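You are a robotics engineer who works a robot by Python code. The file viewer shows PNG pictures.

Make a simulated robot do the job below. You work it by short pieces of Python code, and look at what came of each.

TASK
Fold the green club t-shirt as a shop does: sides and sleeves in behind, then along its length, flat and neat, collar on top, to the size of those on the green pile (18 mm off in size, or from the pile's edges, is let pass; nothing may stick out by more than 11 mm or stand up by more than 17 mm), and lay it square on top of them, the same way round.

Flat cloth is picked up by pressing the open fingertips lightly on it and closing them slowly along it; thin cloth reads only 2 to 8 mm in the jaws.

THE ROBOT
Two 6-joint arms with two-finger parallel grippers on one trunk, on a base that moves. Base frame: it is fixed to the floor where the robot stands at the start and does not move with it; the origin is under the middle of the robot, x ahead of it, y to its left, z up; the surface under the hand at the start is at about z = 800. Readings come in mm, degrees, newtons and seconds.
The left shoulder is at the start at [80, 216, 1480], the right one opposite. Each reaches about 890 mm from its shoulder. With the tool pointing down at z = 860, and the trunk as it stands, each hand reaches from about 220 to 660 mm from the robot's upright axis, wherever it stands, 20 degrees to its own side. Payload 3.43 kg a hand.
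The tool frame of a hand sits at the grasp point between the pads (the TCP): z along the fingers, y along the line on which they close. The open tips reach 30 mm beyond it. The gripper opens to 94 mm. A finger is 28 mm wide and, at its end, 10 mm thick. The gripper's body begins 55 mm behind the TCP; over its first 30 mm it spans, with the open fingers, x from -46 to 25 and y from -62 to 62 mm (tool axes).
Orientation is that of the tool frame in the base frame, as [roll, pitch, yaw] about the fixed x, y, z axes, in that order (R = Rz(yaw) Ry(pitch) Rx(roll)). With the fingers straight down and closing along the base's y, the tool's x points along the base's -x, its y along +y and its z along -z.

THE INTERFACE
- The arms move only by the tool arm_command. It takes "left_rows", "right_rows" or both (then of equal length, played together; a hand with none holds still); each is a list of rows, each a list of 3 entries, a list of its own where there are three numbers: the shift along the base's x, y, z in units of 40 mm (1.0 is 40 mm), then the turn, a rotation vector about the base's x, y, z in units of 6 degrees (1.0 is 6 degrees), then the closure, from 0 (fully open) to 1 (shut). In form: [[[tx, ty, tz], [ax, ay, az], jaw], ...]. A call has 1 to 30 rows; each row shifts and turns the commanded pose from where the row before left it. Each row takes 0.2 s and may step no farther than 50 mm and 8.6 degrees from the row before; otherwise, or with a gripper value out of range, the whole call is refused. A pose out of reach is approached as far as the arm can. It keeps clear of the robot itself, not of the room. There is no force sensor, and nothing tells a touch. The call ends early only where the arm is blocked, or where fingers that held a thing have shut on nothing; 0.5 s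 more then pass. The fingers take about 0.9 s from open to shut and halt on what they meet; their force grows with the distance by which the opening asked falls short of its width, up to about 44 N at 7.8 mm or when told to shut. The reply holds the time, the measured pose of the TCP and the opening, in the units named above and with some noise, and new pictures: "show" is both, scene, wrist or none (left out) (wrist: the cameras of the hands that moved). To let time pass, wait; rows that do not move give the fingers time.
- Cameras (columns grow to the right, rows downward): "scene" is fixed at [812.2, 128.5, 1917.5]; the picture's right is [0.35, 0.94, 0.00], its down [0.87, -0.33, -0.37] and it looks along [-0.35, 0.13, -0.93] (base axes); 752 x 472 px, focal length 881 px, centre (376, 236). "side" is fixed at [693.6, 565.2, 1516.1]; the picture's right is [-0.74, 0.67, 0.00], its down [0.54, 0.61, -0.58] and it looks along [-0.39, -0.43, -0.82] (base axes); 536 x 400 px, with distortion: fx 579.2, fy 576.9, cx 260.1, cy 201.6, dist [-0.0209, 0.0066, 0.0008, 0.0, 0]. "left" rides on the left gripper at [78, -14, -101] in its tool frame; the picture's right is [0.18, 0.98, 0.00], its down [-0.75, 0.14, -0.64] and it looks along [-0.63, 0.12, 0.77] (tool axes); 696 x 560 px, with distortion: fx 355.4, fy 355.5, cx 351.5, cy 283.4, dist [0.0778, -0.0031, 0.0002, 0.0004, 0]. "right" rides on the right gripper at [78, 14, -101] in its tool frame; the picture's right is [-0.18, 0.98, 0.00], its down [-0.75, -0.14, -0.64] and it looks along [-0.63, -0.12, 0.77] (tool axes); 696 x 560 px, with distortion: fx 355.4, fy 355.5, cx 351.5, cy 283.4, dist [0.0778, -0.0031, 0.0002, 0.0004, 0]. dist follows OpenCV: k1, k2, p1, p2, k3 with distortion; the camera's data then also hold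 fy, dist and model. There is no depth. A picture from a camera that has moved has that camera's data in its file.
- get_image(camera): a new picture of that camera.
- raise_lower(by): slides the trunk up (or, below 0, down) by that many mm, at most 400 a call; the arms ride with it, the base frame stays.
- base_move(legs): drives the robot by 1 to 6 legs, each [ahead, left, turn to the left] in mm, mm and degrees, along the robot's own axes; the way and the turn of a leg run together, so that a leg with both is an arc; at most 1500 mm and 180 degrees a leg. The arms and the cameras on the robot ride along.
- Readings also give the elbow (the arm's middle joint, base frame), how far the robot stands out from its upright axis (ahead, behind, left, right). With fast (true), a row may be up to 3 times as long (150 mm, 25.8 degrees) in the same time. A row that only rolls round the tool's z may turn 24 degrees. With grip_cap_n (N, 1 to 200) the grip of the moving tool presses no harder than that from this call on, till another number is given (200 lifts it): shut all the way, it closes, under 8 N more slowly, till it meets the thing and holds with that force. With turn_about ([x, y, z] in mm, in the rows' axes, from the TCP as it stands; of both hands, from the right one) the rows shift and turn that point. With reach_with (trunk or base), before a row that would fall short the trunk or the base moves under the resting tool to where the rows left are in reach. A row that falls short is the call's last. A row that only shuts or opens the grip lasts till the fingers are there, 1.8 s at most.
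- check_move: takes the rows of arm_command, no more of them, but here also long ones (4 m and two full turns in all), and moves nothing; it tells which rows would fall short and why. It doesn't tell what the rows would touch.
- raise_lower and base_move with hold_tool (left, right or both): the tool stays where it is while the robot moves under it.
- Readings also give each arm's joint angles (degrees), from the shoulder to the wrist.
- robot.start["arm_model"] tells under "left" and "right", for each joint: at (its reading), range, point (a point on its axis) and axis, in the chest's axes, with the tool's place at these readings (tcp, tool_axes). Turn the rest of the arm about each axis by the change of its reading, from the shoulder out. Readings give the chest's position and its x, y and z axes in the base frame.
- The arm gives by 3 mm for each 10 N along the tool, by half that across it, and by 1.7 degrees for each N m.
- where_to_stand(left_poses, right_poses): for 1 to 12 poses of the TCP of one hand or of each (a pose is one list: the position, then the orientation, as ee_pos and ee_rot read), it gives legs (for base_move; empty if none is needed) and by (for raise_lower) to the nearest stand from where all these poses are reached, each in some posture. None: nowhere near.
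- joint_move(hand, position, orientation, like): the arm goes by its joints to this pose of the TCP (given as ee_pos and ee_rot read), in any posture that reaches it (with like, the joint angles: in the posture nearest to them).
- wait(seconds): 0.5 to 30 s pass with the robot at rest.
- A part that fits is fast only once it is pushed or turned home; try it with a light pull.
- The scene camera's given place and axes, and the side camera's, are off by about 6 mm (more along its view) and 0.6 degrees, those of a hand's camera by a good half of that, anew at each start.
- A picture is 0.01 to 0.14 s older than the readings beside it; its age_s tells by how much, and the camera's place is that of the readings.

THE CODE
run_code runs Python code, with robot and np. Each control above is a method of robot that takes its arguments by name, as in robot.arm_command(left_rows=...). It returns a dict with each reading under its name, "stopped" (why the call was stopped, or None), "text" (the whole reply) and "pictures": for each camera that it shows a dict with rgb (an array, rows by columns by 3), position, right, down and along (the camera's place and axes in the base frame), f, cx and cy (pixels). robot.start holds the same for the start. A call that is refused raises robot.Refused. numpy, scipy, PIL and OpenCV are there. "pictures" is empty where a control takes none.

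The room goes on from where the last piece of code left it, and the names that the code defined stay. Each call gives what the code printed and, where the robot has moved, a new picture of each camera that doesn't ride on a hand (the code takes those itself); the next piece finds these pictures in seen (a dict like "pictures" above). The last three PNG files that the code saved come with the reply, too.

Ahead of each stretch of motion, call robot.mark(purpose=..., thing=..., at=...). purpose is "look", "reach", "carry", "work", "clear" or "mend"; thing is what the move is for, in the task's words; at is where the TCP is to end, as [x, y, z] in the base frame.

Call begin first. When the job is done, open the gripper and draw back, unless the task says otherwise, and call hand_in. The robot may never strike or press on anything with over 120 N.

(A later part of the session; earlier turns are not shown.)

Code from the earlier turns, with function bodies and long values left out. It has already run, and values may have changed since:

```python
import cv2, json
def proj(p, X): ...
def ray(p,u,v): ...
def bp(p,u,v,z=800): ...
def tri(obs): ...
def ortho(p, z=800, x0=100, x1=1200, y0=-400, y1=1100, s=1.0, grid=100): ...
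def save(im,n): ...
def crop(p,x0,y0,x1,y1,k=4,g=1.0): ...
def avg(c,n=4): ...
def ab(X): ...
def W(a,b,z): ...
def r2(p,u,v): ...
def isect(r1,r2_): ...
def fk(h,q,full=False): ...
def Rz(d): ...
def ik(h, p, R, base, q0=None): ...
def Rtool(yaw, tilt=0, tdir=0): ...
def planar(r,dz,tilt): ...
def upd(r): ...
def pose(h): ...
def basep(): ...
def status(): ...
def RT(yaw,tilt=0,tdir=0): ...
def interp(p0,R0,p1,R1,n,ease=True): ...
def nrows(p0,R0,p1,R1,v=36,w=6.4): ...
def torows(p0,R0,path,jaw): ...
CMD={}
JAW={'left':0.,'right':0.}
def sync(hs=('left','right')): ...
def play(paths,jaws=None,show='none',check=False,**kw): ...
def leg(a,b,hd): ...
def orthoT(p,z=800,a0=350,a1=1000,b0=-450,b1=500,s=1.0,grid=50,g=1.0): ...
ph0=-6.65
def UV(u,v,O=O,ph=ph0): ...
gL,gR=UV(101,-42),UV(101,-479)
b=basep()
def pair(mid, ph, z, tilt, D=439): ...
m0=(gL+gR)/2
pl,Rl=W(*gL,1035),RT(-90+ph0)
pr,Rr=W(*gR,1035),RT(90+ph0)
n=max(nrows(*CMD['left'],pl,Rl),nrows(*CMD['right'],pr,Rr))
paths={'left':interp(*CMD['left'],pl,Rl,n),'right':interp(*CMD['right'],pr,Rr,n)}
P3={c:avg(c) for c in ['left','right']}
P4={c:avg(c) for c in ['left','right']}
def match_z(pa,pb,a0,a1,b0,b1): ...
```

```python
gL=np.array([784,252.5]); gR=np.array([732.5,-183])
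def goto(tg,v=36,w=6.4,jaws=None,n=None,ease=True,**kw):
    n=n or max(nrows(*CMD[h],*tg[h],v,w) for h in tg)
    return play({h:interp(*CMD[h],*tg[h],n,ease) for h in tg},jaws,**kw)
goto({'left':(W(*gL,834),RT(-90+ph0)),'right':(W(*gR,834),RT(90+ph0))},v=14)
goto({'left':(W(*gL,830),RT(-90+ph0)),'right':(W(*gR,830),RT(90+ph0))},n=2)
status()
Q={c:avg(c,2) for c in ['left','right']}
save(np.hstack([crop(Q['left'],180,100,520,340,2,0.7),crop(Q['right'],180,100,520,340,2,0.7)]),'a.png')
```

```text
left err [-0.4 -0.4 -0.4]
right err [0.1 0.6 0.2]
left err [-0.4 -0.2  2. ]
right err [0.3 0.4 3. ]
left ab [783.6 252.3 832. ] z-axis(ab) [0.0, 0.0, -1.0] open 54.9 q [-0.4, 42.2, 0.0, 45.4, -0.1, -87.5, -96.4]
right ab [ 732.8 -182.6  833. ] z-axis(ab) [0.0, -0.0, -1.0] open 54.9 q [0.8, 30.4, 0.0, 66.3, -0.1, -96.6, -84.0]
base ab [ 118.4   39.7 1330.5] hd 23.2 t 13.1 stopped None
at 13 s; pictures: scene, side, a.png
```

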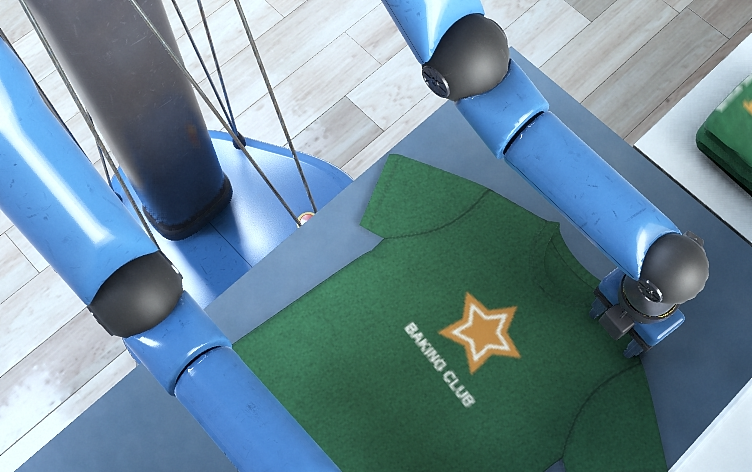

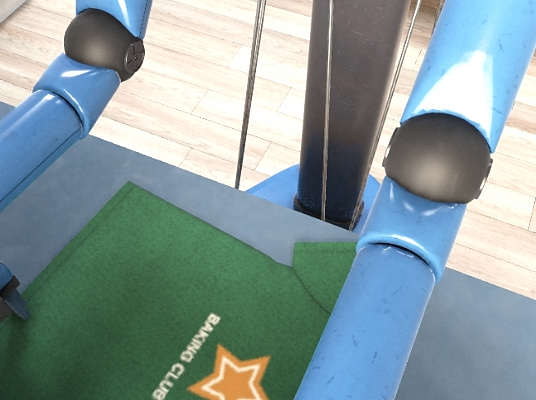

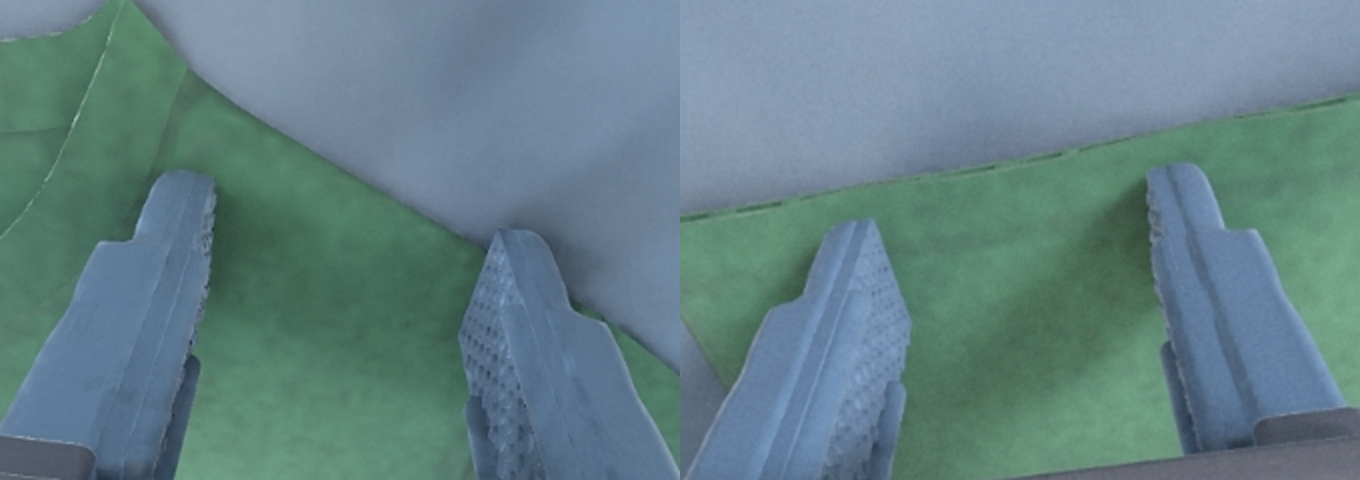

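```python
def hold(hs,jaws,**kw): 
    n=len(next(iter(jaws.values()))); return play({h:[CMD[h]]*n for h in hs},jaws,**kw)
def wrists(name='a.png',zoom=True,g=0.7):
    Q={c:avg(c,2) for c in ['left','right']}
    if zoom: save(np.hstack([crop(Q[c],150,60,550,360,2,g) for c in Q]),name)
    else: save(np.hstack([crop(Q[c],0,0,696,560,1,g) for c in Q]),name)
    return Q
j=np.r_[np.linspace(0.42,1,11)[1:],1]
hold(['left','right'],{'left':j,'right':j}); status()
Q=wrists()
```

```text
left err [-1.   0.2  2.1]
right err [0.5 1.  3. ]
left ab [783.  252.7 832.1] z-axis(ab) [0.0, -0.0, -1.0] open 3.6 q [-0.4, 42.0, 0.0, 45.9, 0.1, -87.7, -96.5]
right ab [ 733. -182.  833.] z-axis(ab) [-0.0, 0.0, -1.0] open 5.3 q [0.8, 30.7, 0.0, 66.0, 0.0, -96.8, -83.9]
base ab [ 118.4   39.7 1330.3] hd 23.2 t 22.3 stopped None
at 22 s; pictures: scene, side, a.png
```

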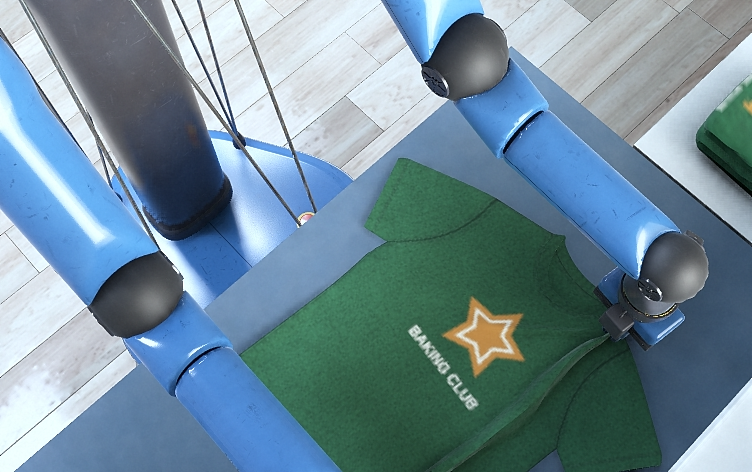

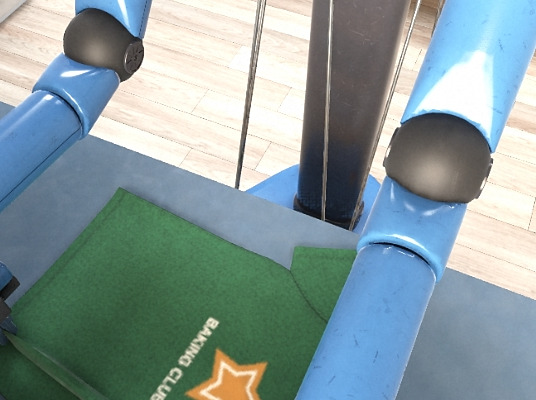

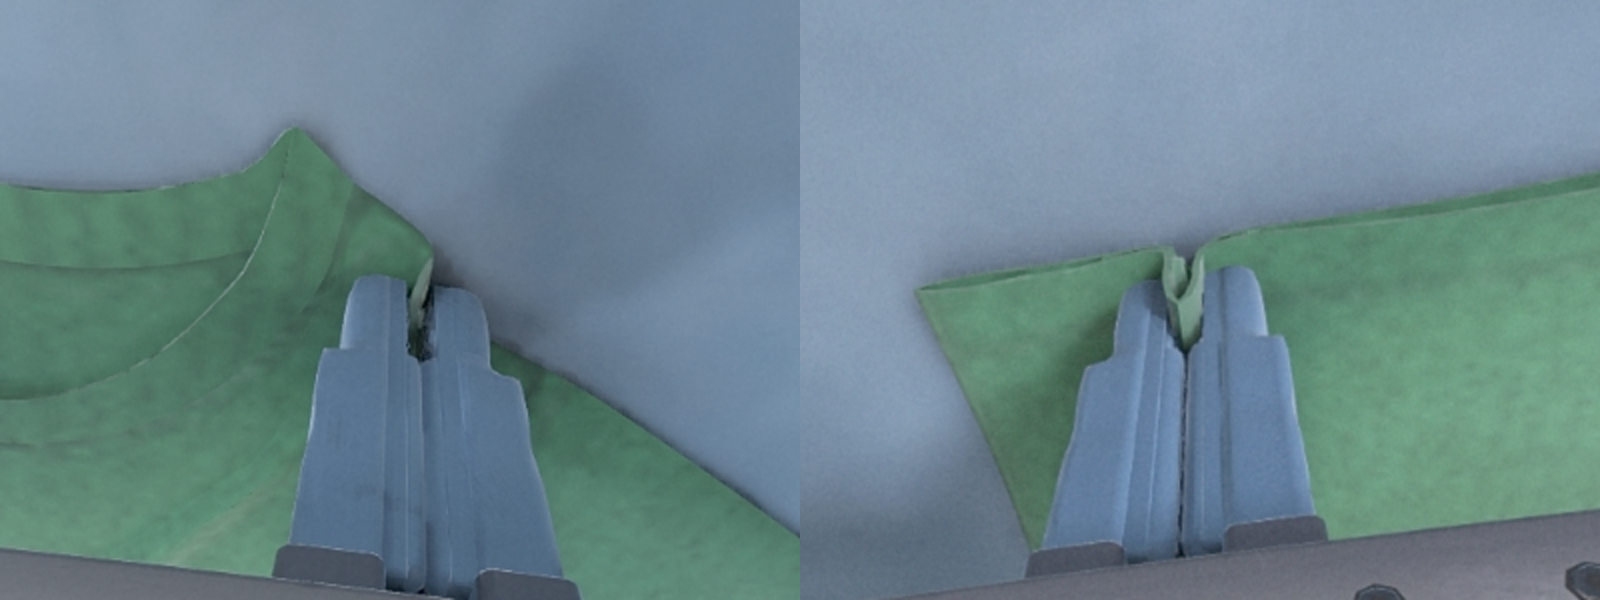

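```python
from scipy.interpolate import PchipInterpolator
def spline_keys(keys,v=30,ease=(True,True),wts=None,n=None):
    K=np.array(keys,float); w=np.ones(K.shape[1]) if wts is None else np.array(wts)
    s=np.r_[0,np.cumsum(np.linalg.norm(np.diff(K,axis=0)*w,axis=1))]
    n=n or int(np.ceil(s[-1]/v))+sum(ease)
    sp=np.ones(n)
    if ease[0] and n>3: sp[:2]*=[0.35,0.7]
    if ease[1] and n>3: sp[-2:]*=[0.7,0.35]
    return PchipInterpolator(s,K)(np.cumsum(sp)/sp.sum()*s[-1])
D1=np.linalg.norm(gL-gR); m0=(gL+gR)/2; ph1=np.degrees(np.arctan2(-(gL-gR)[0],(gL-gR)[1])); print(D1,m0,ph1)
def pairpath(K,fn=None):
    os_=[(fn or pair)(k[:2],k[2],k[3],k[4],k[5]) for k in K]
    return {h:[o[h] for o in os_] for h in ('left','right')}
K=spline_keys([[*m0,ph1,800,0,D1],[m0[0]+5,m0[1],ph1,880,10,D1+2],[m0[0]+20,m0[1]+3,-5.5,1000,28,D1+3]],v=25,wts=[1,1,3,1,2,0])
robot.mark(purpose='work',thing='green club t-shirt',at=W(440,266,830).tolist())
r=play(pairpath(K)); status()
Q=wrists(zoom=False)
```

```text
438.5344912318756 [758.2  34.8] -6.744184503343787
left err [-4.8 -2.1 -2.8]
right err [-2.7  4.  -1.4]
left ab [ 780.6  256.7 1023.7] z-axis(ab) [0.45, -0.05, -0.89] open 3.6 q [1.2, 31.1, 0.0, 97.0, 3.6, -101.3, -96.0]
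right ab [ 740.3 -176.7 1025.1] z-axis(ab) [0.46, -0.04, -0.89] open 5.5 q [-0.7, 25.7, 0.0, 106.7, -2.6, -105.2, -85.4]
base ab [ 118.3   39.7 1330.2] hd 23.2 t 25.3 stopped None
at 26 s; pictures: scene, side, a.png
```

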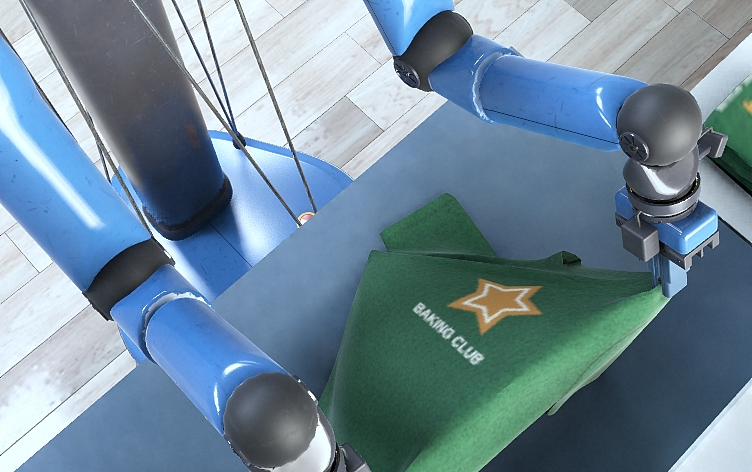

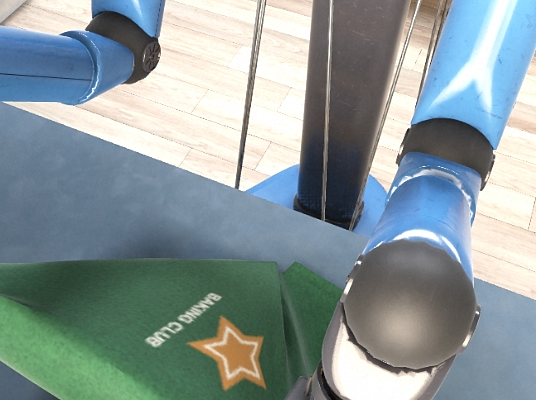

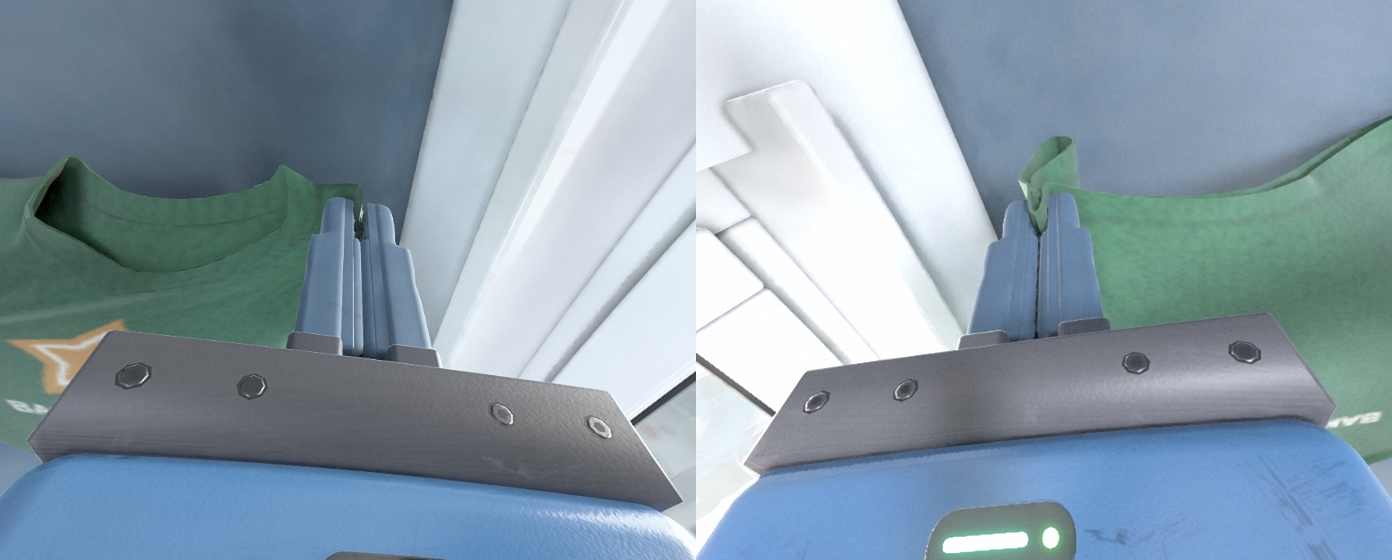

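```python
r=robot.get_image(camera='scene'); print(r['text']); 
Q={c:avg(c,2) for c in ['scene','side']}
save(crop(Q['scene'],280,150,752,472,3,0.7),'a.png'); save(crop(Q['side'],0,200,400,400,3,0.7),'b.png')
```

```text
taken
at 26 s; pictures: a.png, b.png
```

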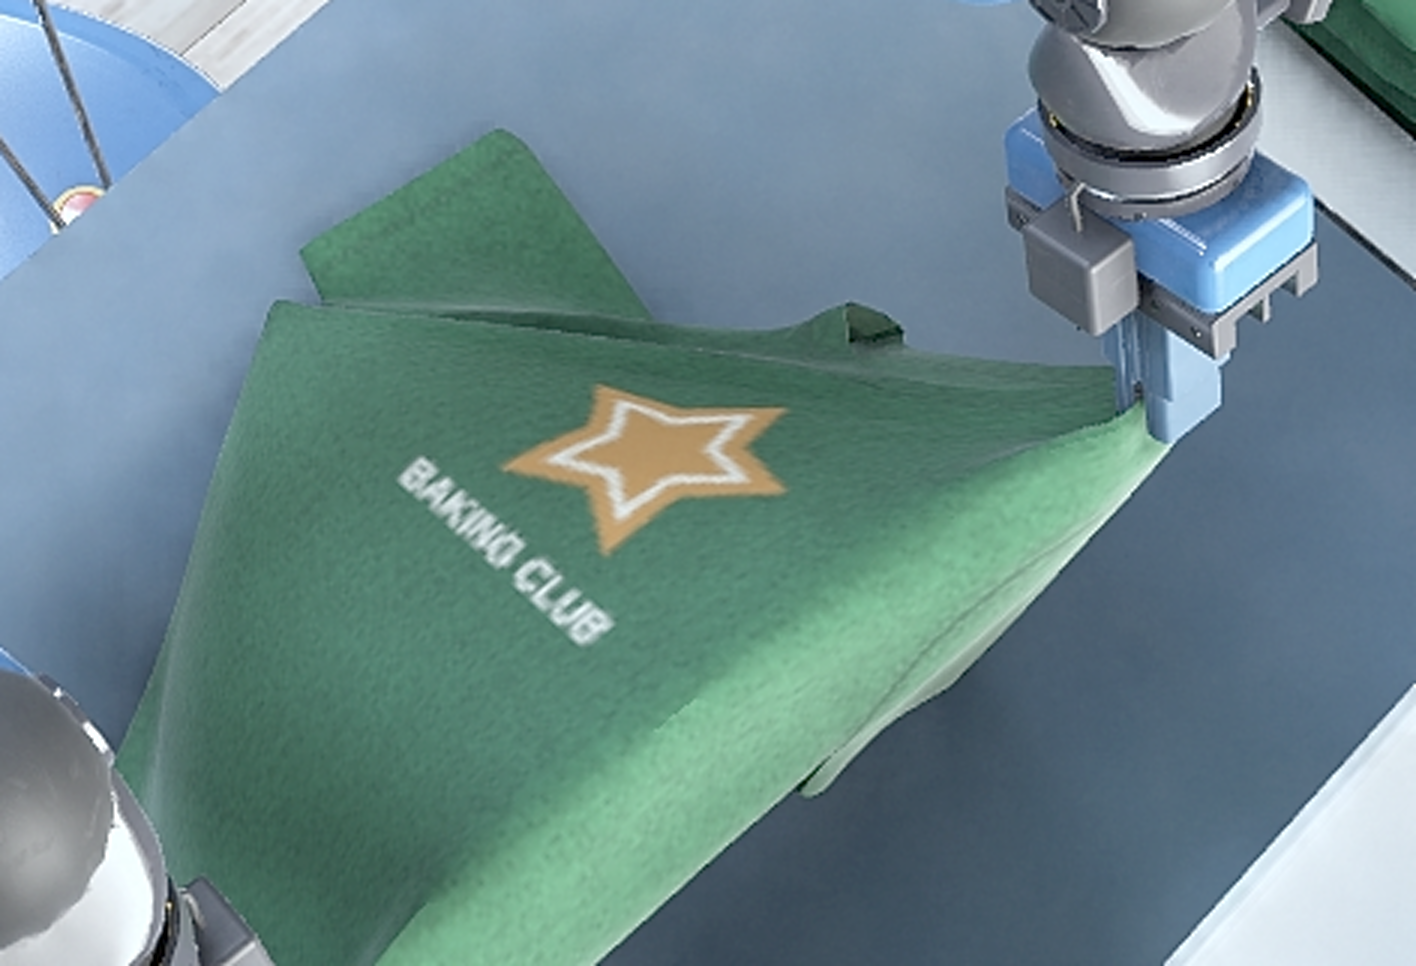

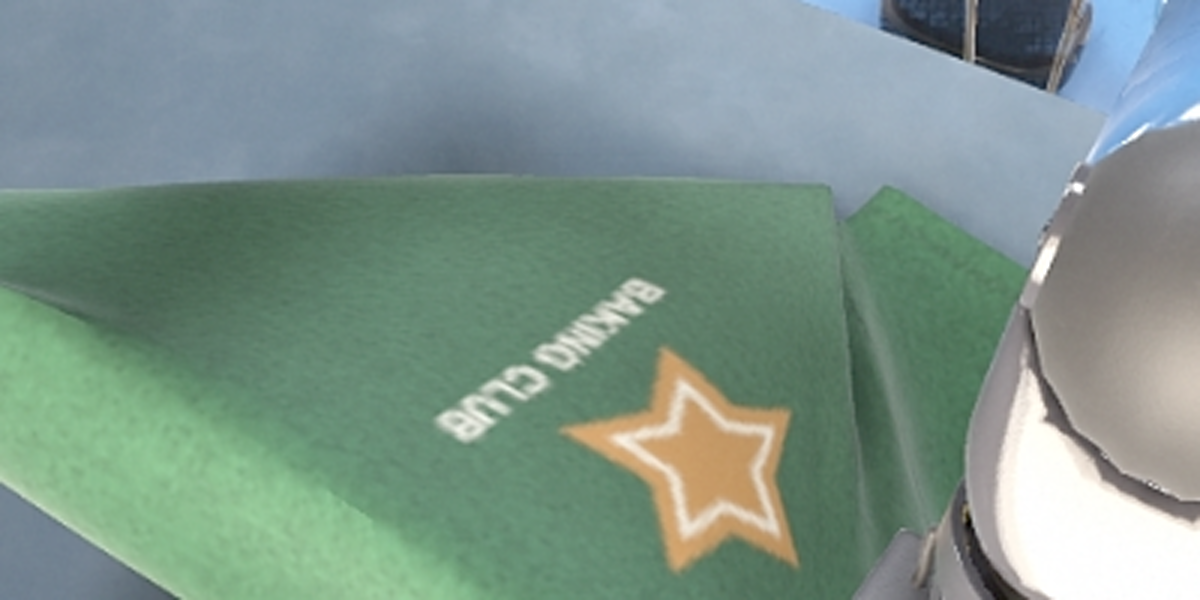

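```python
K=spline_keys([K[-1],[m0[0]+50,42,-3,1100,41,D1+2],[845,45,0,1182,50,D1+2]],v=22,wts=[1,1,3,1,2,0])
r=play(pairpath(K)); status()
Q=wrists(zoom=False)
```

```text
left err [ -42.6  -11.2 -127.3]
right err [ -57.9   -1.8 -108.4]
STOPPED stopped in row 6 (right hand): the held thing left the tool; the commanded pose is now the measured one
t: 27.4
left_ee_pos: [618.6, 538.0, 1074.0]
left_ee_rot: [148.0, 0.6, 106.6]
left_opening: 3.8
left_joint angles: [1.4, 32.7, 0.0, 103.1, 4.8, -104.2, -95.2]
left_elbow: [289.0, 407.0, 1046.0]
right_ee_pos: [772.7, 135.0, 1092.9]
right_ee_rot: [-143.1, -0.1, -70.8]
right_opening: 0.0
right_joint angles: [-0.8, 30.0, 0.0, 110.5, -2.9, -103.7, -87.1]
right_elbow: [446.0, 2.0, 1035.0]
left joints allow a turn about the tool's z of: [70.0, -260.0]
right joints allow a turn about the tool's z of: [260.0, -80.0]
trunk travel left (down, up): [-662.0, 178.0]
robot x, y, heading: [93.6, 82.8, 23.2]
stands out: [690.0, 410.0, 380.0, 370.0]
chest position: [92.3, 82.8, 1330.3]
chest axes: [[0.9205, 0.3907, 0.0004], [-0.3907, 0.9205, 0.0004], [-0.0002, -0.0005, 1.0]]
stopped in row 6 (right hand): the held thing left the tool; the commanded pose is now the measured one
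left ab [ 779.5  254.1 1074. ] z-axis(ab) [0.53, -0.07, -0.85] open 3.8 q [1.4, 32.7, 0.0, 103.1, 4.8, -104.2, -95.2]
right ab [ 764.1 -177.1 1092.9] z-axis(ab) [0.6, -0.04, -0.8] open 0.0 q [-0.8, 30.0, 0.0, 110.5, -2.9, -103.7, -87.1]
base ab [ 118.5   39.7 1330.3] hd 23.2 t 27.4 stopped stopped in row 6 (right hand): the held thing left the tool; the commanded pose is now the measured one
at 29 s; pictures: scene, side, a.png
```

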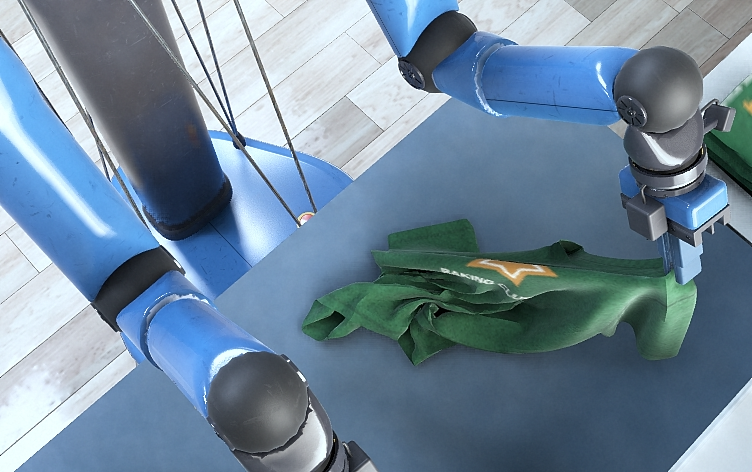

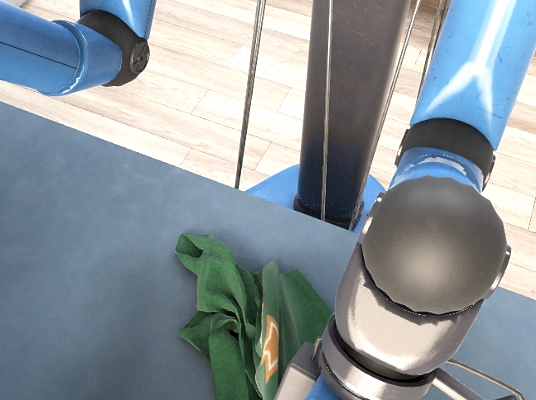

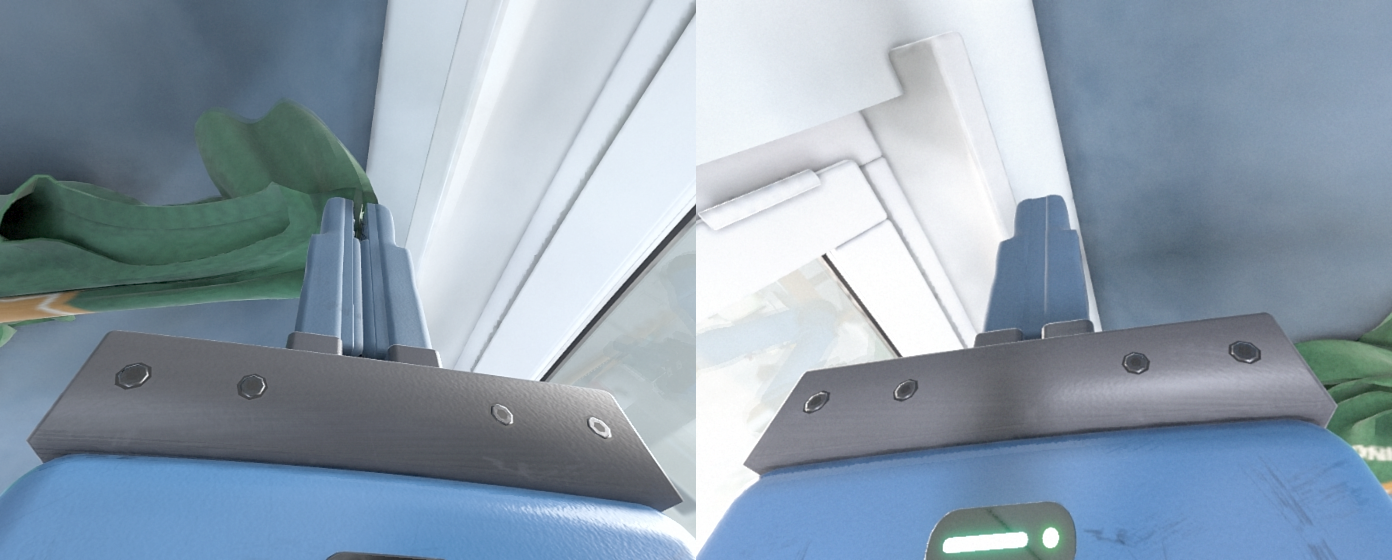

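```python
sync()
Q={c:avg(c,6) for c in ['scene','side','left','right']}
save(crop(Q['scene'],280,200,540,390,6,0.65),'a.png'); save(crop(Q['side'],150,215,370,400,6,0.65),'b.png')
save(orthoT(Q['scene'],810,400,950,-150,450,0.5,g=0.7),'c.png')
```

```text
at 29 s; pictures: a.png, b.png, c.png
```

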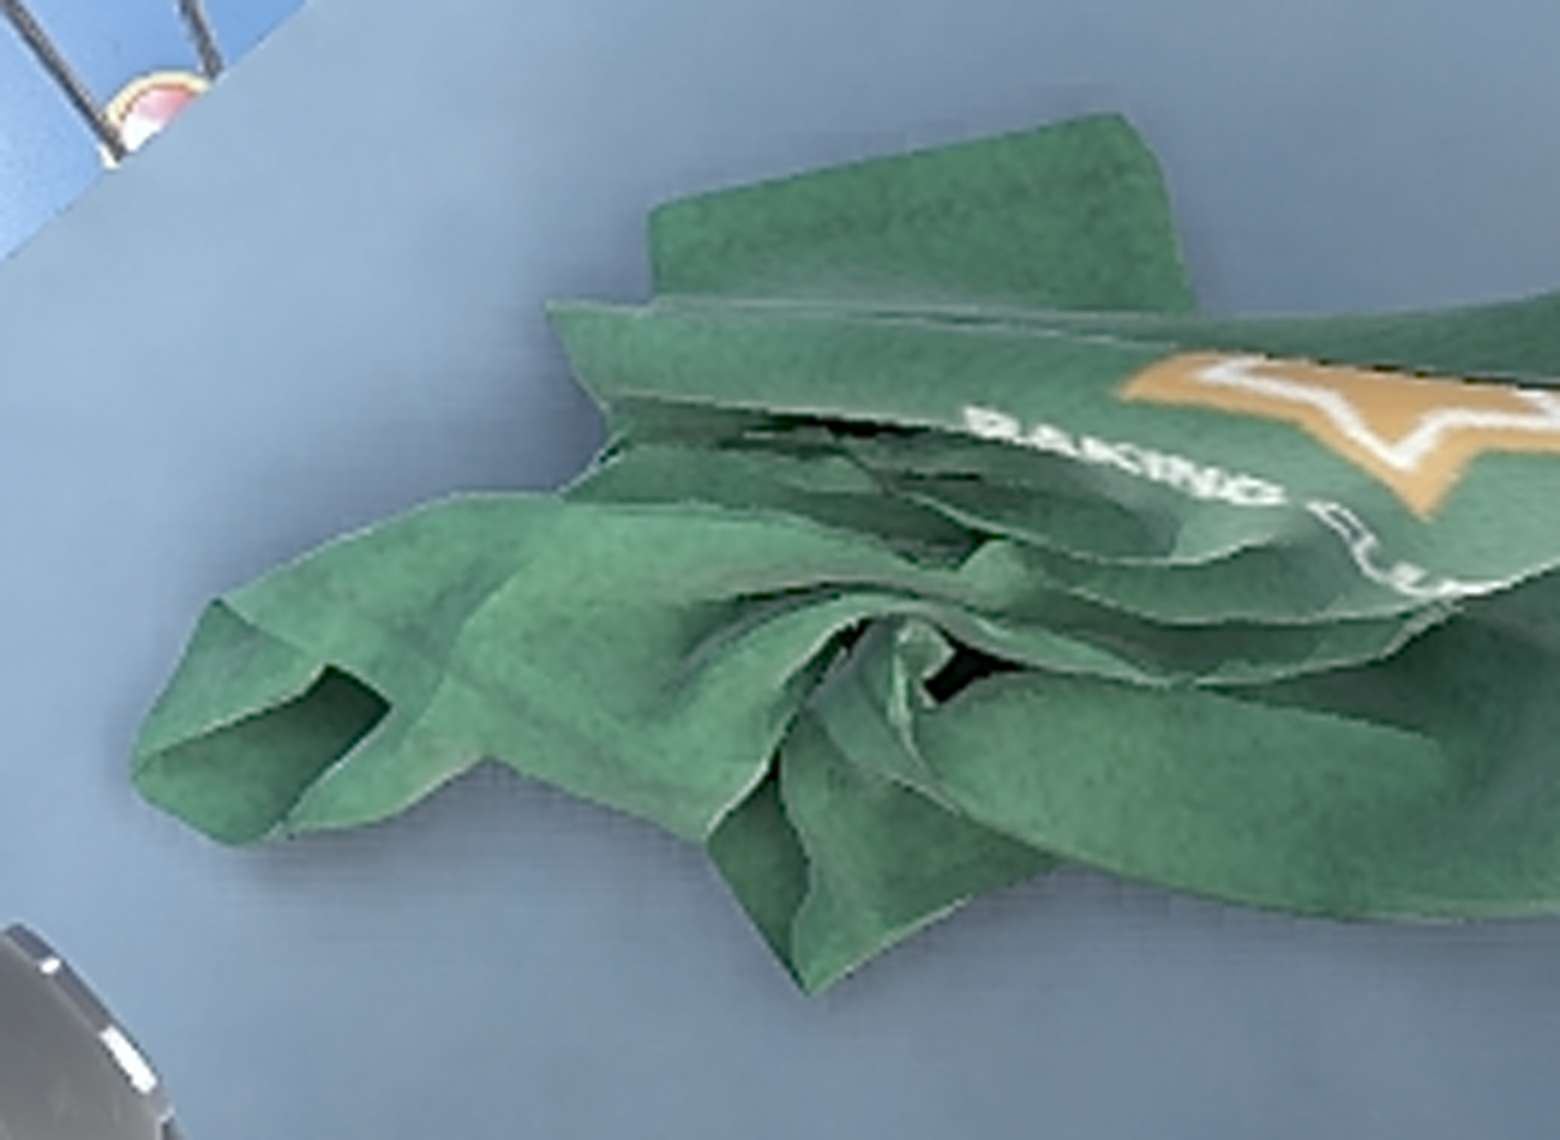

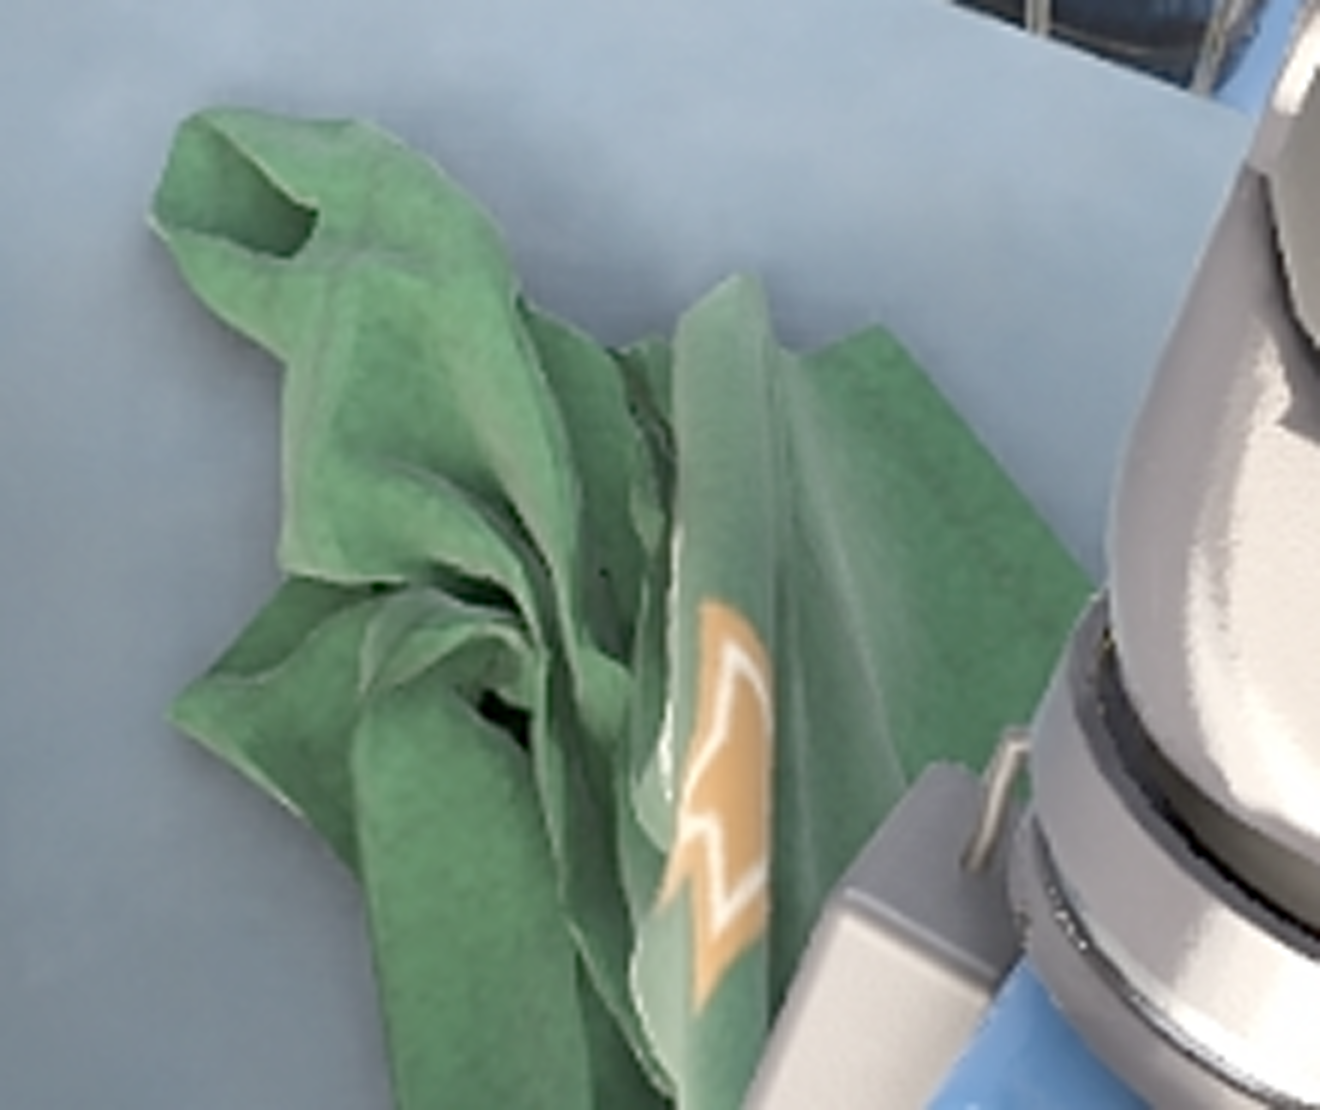

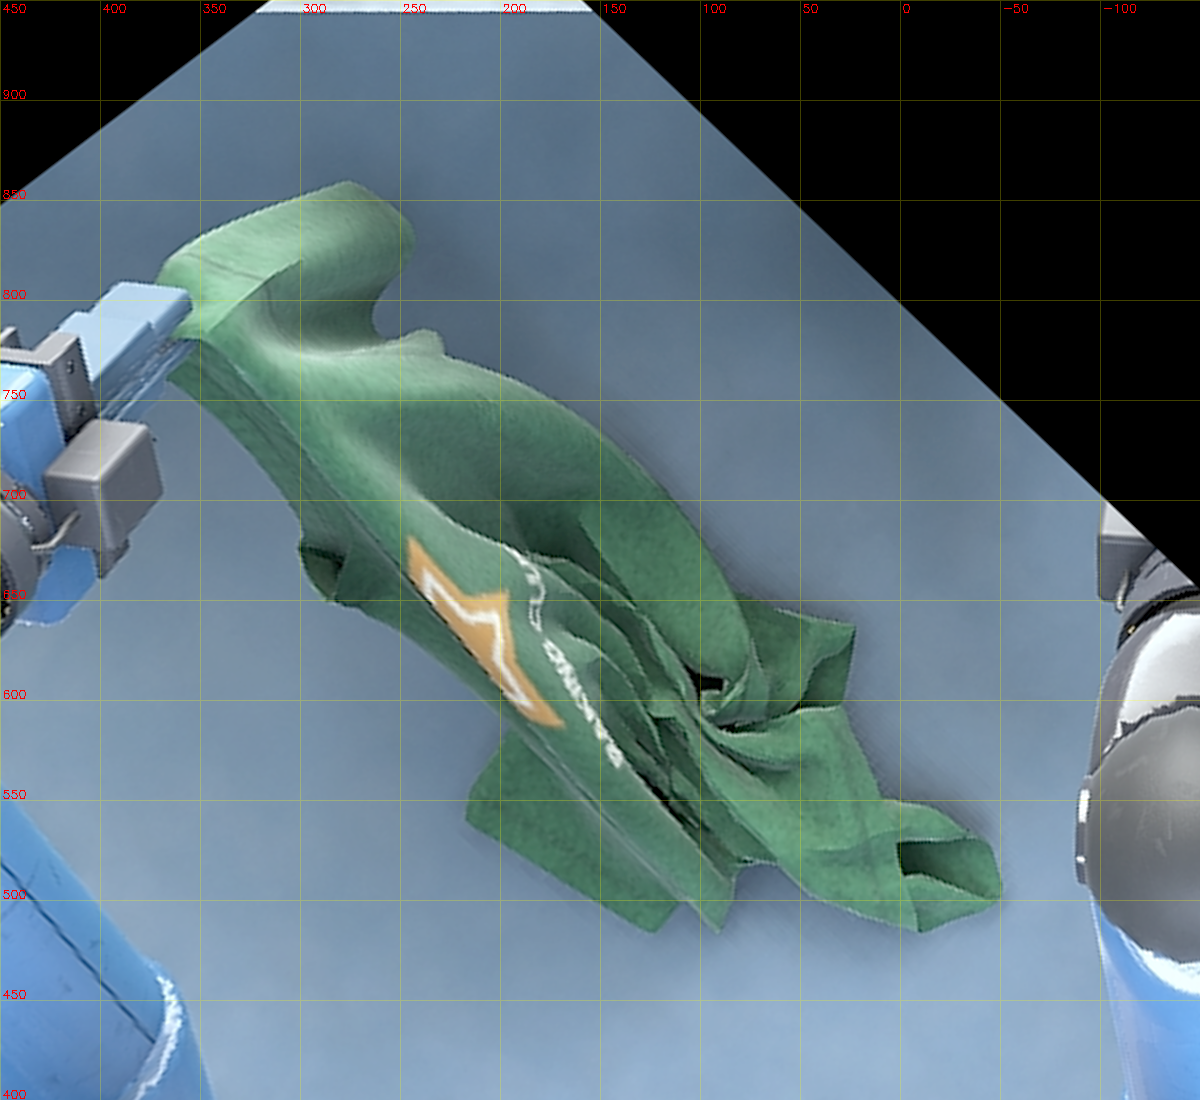

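```python
X,e=tri([(Q['scene'],280+810/6,200+992/6),(Q['side'],150+167/6,215+716/6)]); print('corner',ab(X),e)
X,e=tri([(Q['scene'],280+1055/6,200+852/6),(Q['side'],150+358/6,215+880/6)]); print('seam',ab(X),e)
X,e=tri([(Q['scene'],280+706/6,200+842/6),(Q['side'],150+288/6,215+575/6)]); print('hem',ab(X),e)
JAW['left']=1.0
robot.mark(purpose='mend',thing='green club t-shirt hem corner',at=W(635,45,831).tolist())
r=goto({'right':(W(636,40,905),RT(90-14))},jaws={'right':0.52}); status()
R1=avg('right',4)
save(crop(R1,120,0,600,340,3,0.65),'a.png'); save(orthoT(R1,806,540,720,-40,140,0.2,grid=20,g=0.65),'b.png')
```

```text
corner [636.   26.1 794.8] [array([0.2, 0.5]), array([ 0.3, -0.3])]
seam [652.9  83.9 804.8] [array([0.5, 1. ]), array([ 0.8, -0.9])]
hem [595.7  33.6 793.9] [array([-0.1, -0.1]), array([-0.1,  0.1])]
right err [ 1.2 -0.2 -1. ]
left ab [ 779.6  253.4 1073.9] z-axis(ab) [0.53, -0.07, -0.85] open 3.8 q [1.4, 32.7, 0.0, 103.0, 4.7, -104.0, -95.1]
right ab [637.2  39.8 904. ] z-axis(ab) [0.01, -0.0, -1.0] open 44.8 q [-26.2, 24.4, 0.0, 89.1, -0.4, -113.4, -50.1]
base ab [ 118.3   39.7 1330.2] hd 23.2 t 32.1 stopped None
at 32 s; pictures: scene, side, a.png, b.png
```

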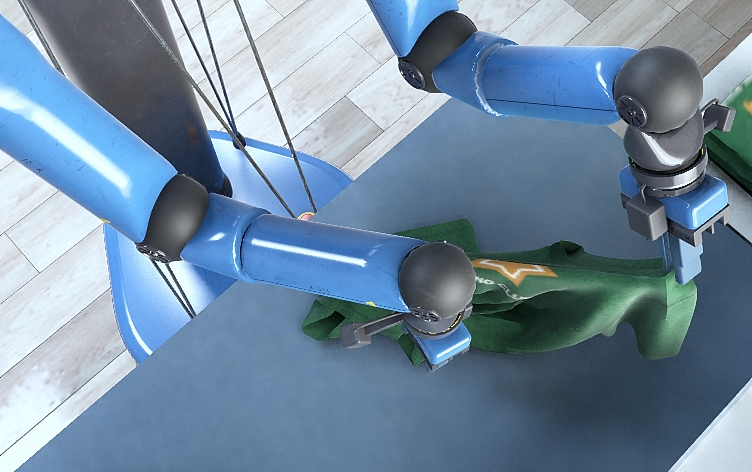

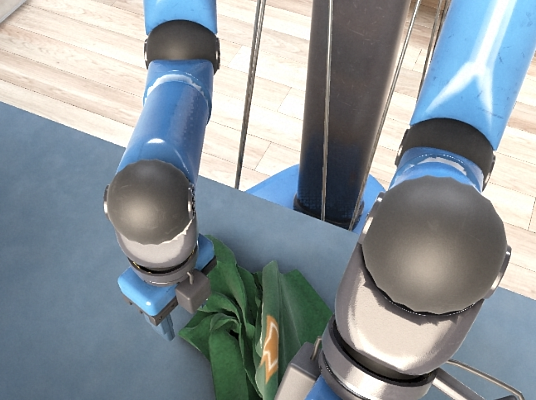

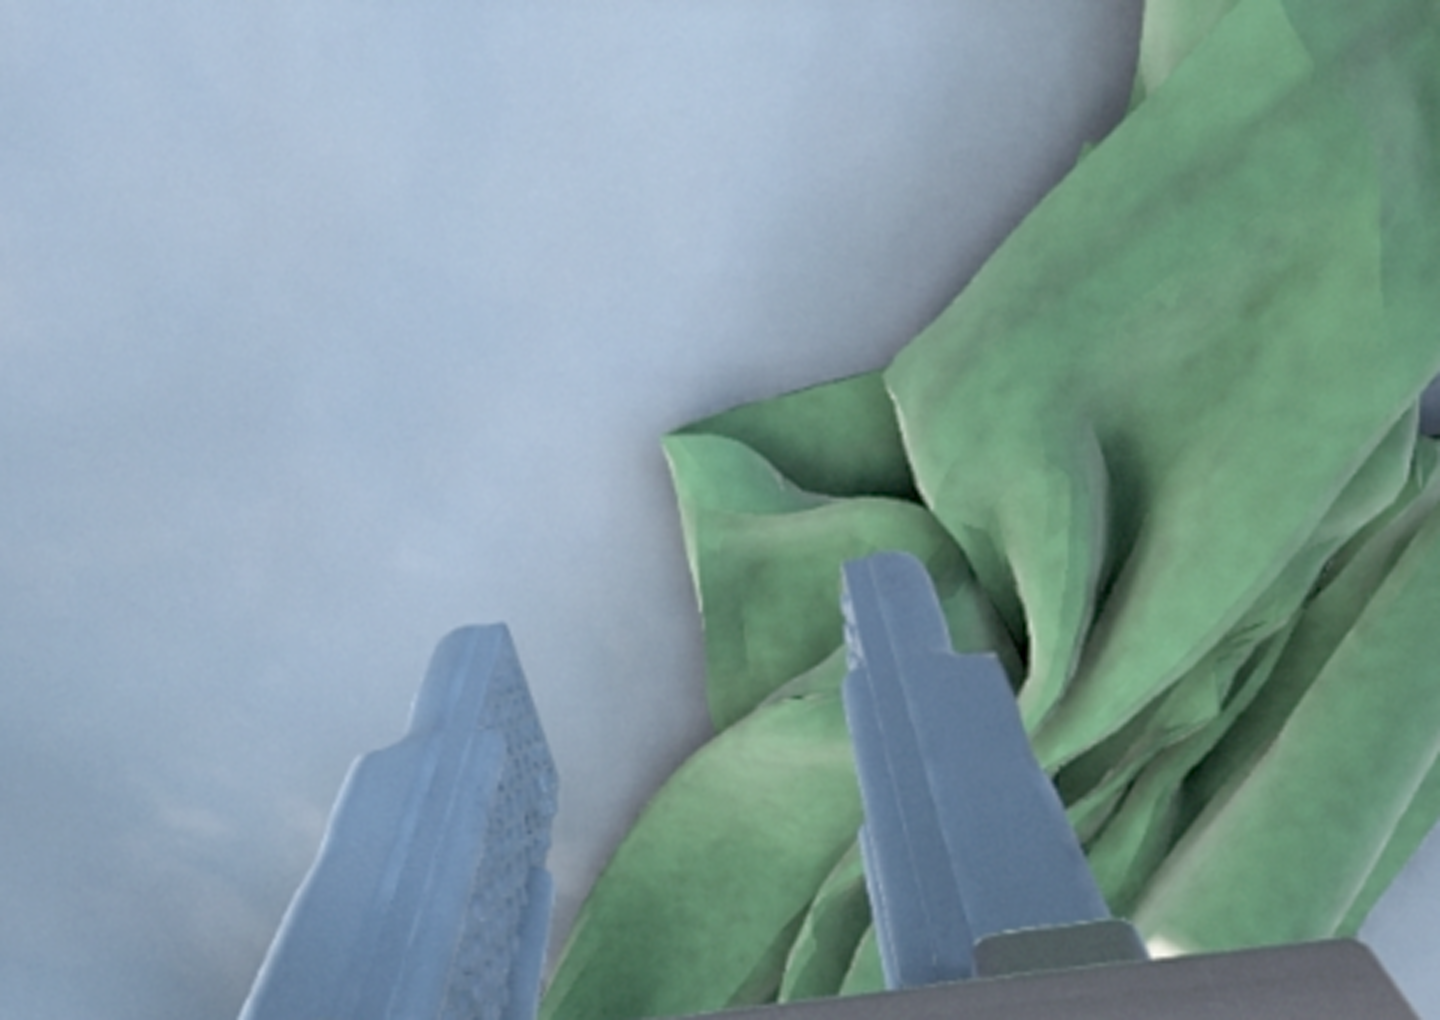

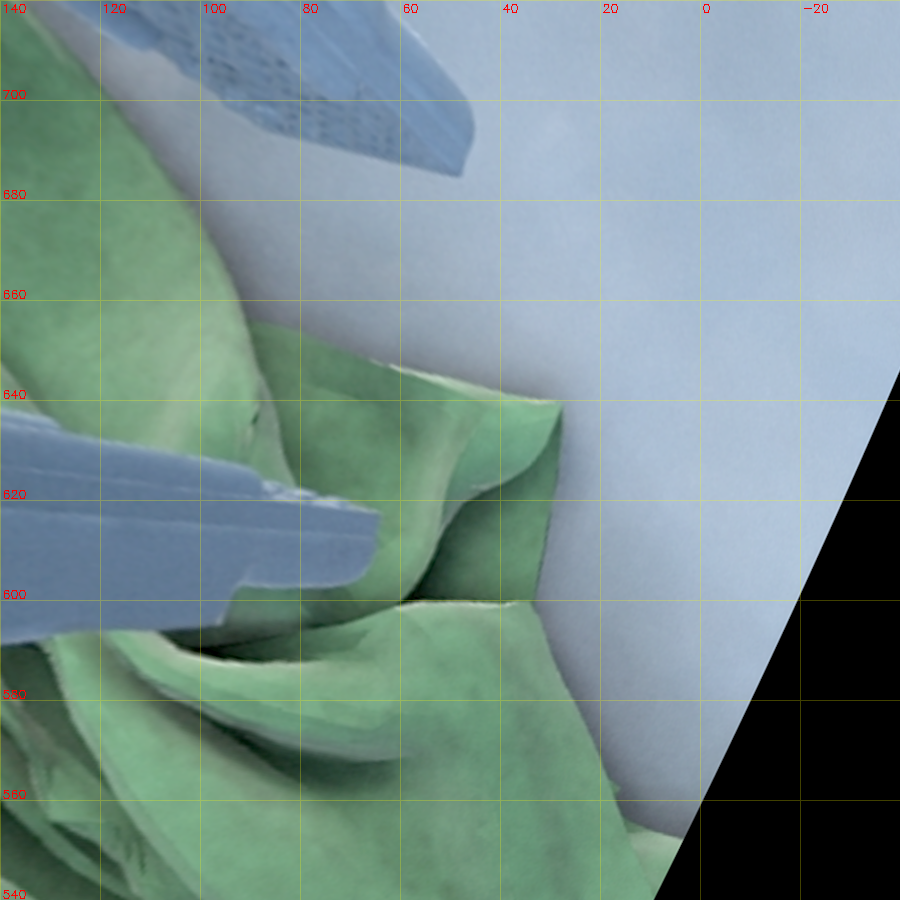

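```python
def tipspose(a,b,ztip,R): return (W(a,b,ztip)-30*R[:,2],R)
R=RT(90-14,-4,-14)
goto({'right':tipspose(634,52,799,R)},v=14); status()
R1=avg('right',2); a=crop(R1,150,60,550,360,2,0.65)
j=np.array([0.62,0.72,0.82,0.92,1,1])
hold(['right'],{'right':j}); status()
R2=avg('right',2); save(np.hstack([a,crop(R2,150,60,550,360,2,0.65)]),'a.png')
```

```text
right err [ 1.2 -1.1  3.6]
left ab [ 778.7  252.5 1074.8] z-axis(ab) [0.53, -0.07, -0.85] open 3.8 q [1.4, 32.7, 0.0, 103.0, 4.7, -104.0, -95.1]
right ab [637.2  50.4 832.5] z-axis(ab) [-0.07, 0.02, -1.0] open 44.6 q [-26.1, 25.2, 0.0, 74.7, 2.6, -102.9, -49.4]
base ab [ 118.3   39.6 1330.4] hd 23.2 t 33.8 stopped None
right err [0.5 0.5 3.7]
left ab [ 778.4  253.6 1074.6] z-axis(ab) [0.53, -0.07, -0.85] open 3.8 q [1.4, 32.7, 0.0, 103.0, 4.7, -104.0, -95.1]
right ab [636.5  52.  832.6] z-axis(ab) [-0.07, 0.02, -1.0] open 2.9 q [-26.1, 25.2, 0.0, 74.6, 2.9, -103.1, -49.5]
base ab [ 118.3   39.7 1330.2] hd 23.2 t 36.0 stopped None
at 36 s; pictures: scene, side, a.png
```

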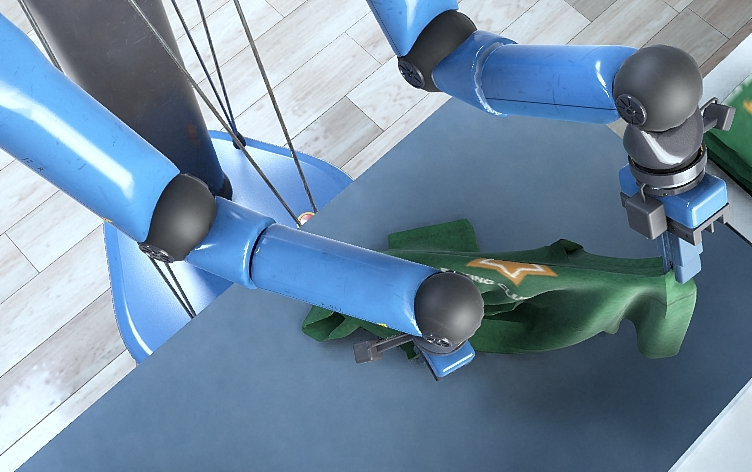

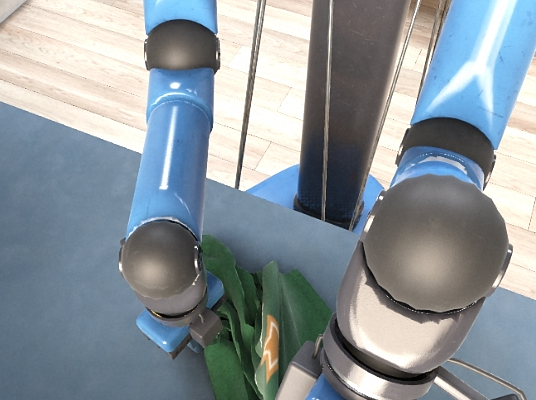

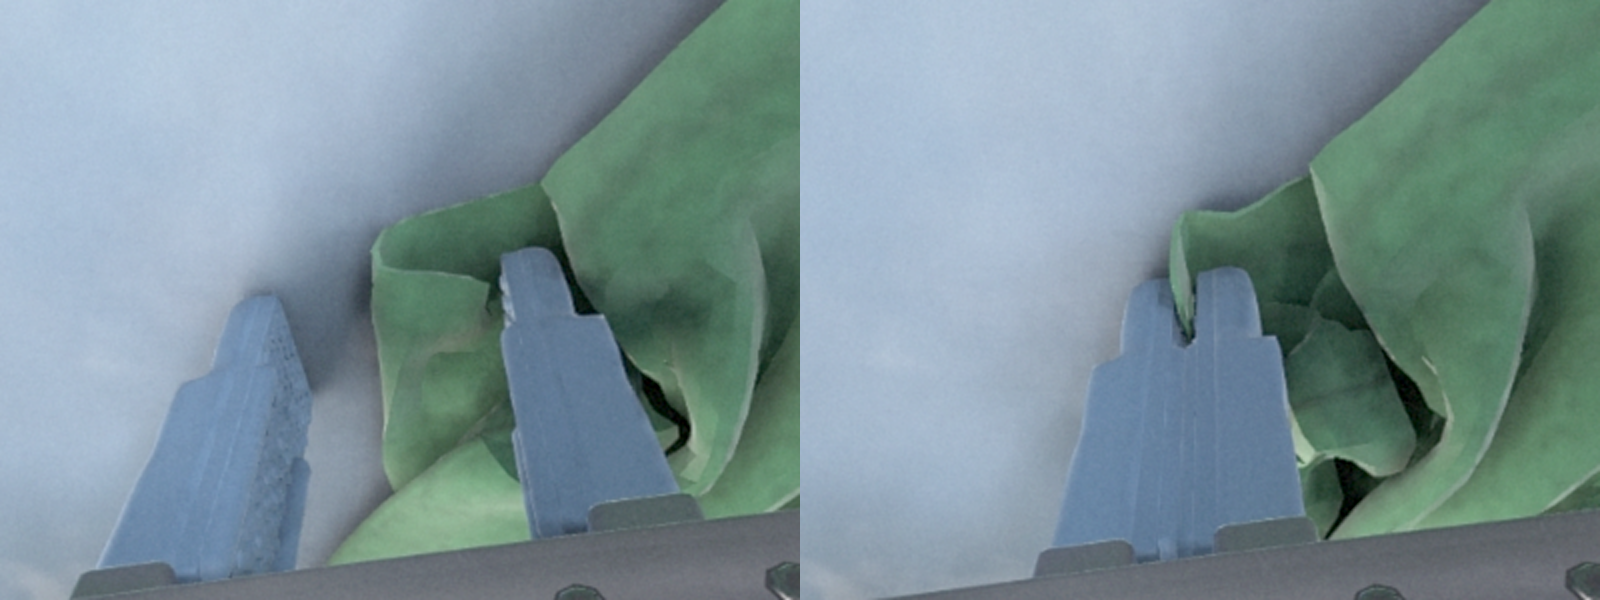

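```python
def tips(h,cmd=False):
    p,R=CMD[h] if cmd else pose(h); return ab(p+30*R[:,2])
def keypath(keys,v=25,n=None,ease=(True,True)):
    # keys: a,b,ztip,yaw,tilt,tdir
    K=spline_keys(keys,v=v,wts=[1,1,1,3,3,0],n=n,ease=ease)
    return [tipspose(k[0],k[1],k[2],RT(k[3],k[4],k[5])) for k in K]
print(tips('left'))
path=keypath([[634,52,799,76,-4,-14],[655,20,860,78,3,-12],[715,-70,980,82,22,-8],[770,-155,1075,86,36,-4]],v=24)
robot.mark(purpose='mend',thing='green club t-shirt',at=path[-1][0].tolist())
r=play({'right':path}); status(); print(tips('left'),tips('right'),np.linalg.norm(tips('left')-tips('right')))
Q=wrists(zoom=False)
```

```text
[ 794.2  251.7 1049.2]
right err [-1.6  2.8 -2.8]
left ab [ 778.5  253.7 1073.9] z-axis(ab) [0.53, -0.07, -0.85] open 3.8 q [1.3, 32.8, 0.0, 103.0, 4.9, -104.1, -95.1]
right ab [ 750.8 -150.9 1096.5] z-axis(ab) [0.57, -0.03, -0.82] open 3.0 q [-3.9, 30.1, 0.0, 112.0, -4.2, -107.3, -85.1]
base ab [ 118.1   39.8 1330.1] hd 23.2 t 40.3 stopped None
[ 794.3  251.6 1048.5] [ 768.  -151.9 1072. ] 405.02971574533353
at 41 s; pictures: scene, side, a.png
```

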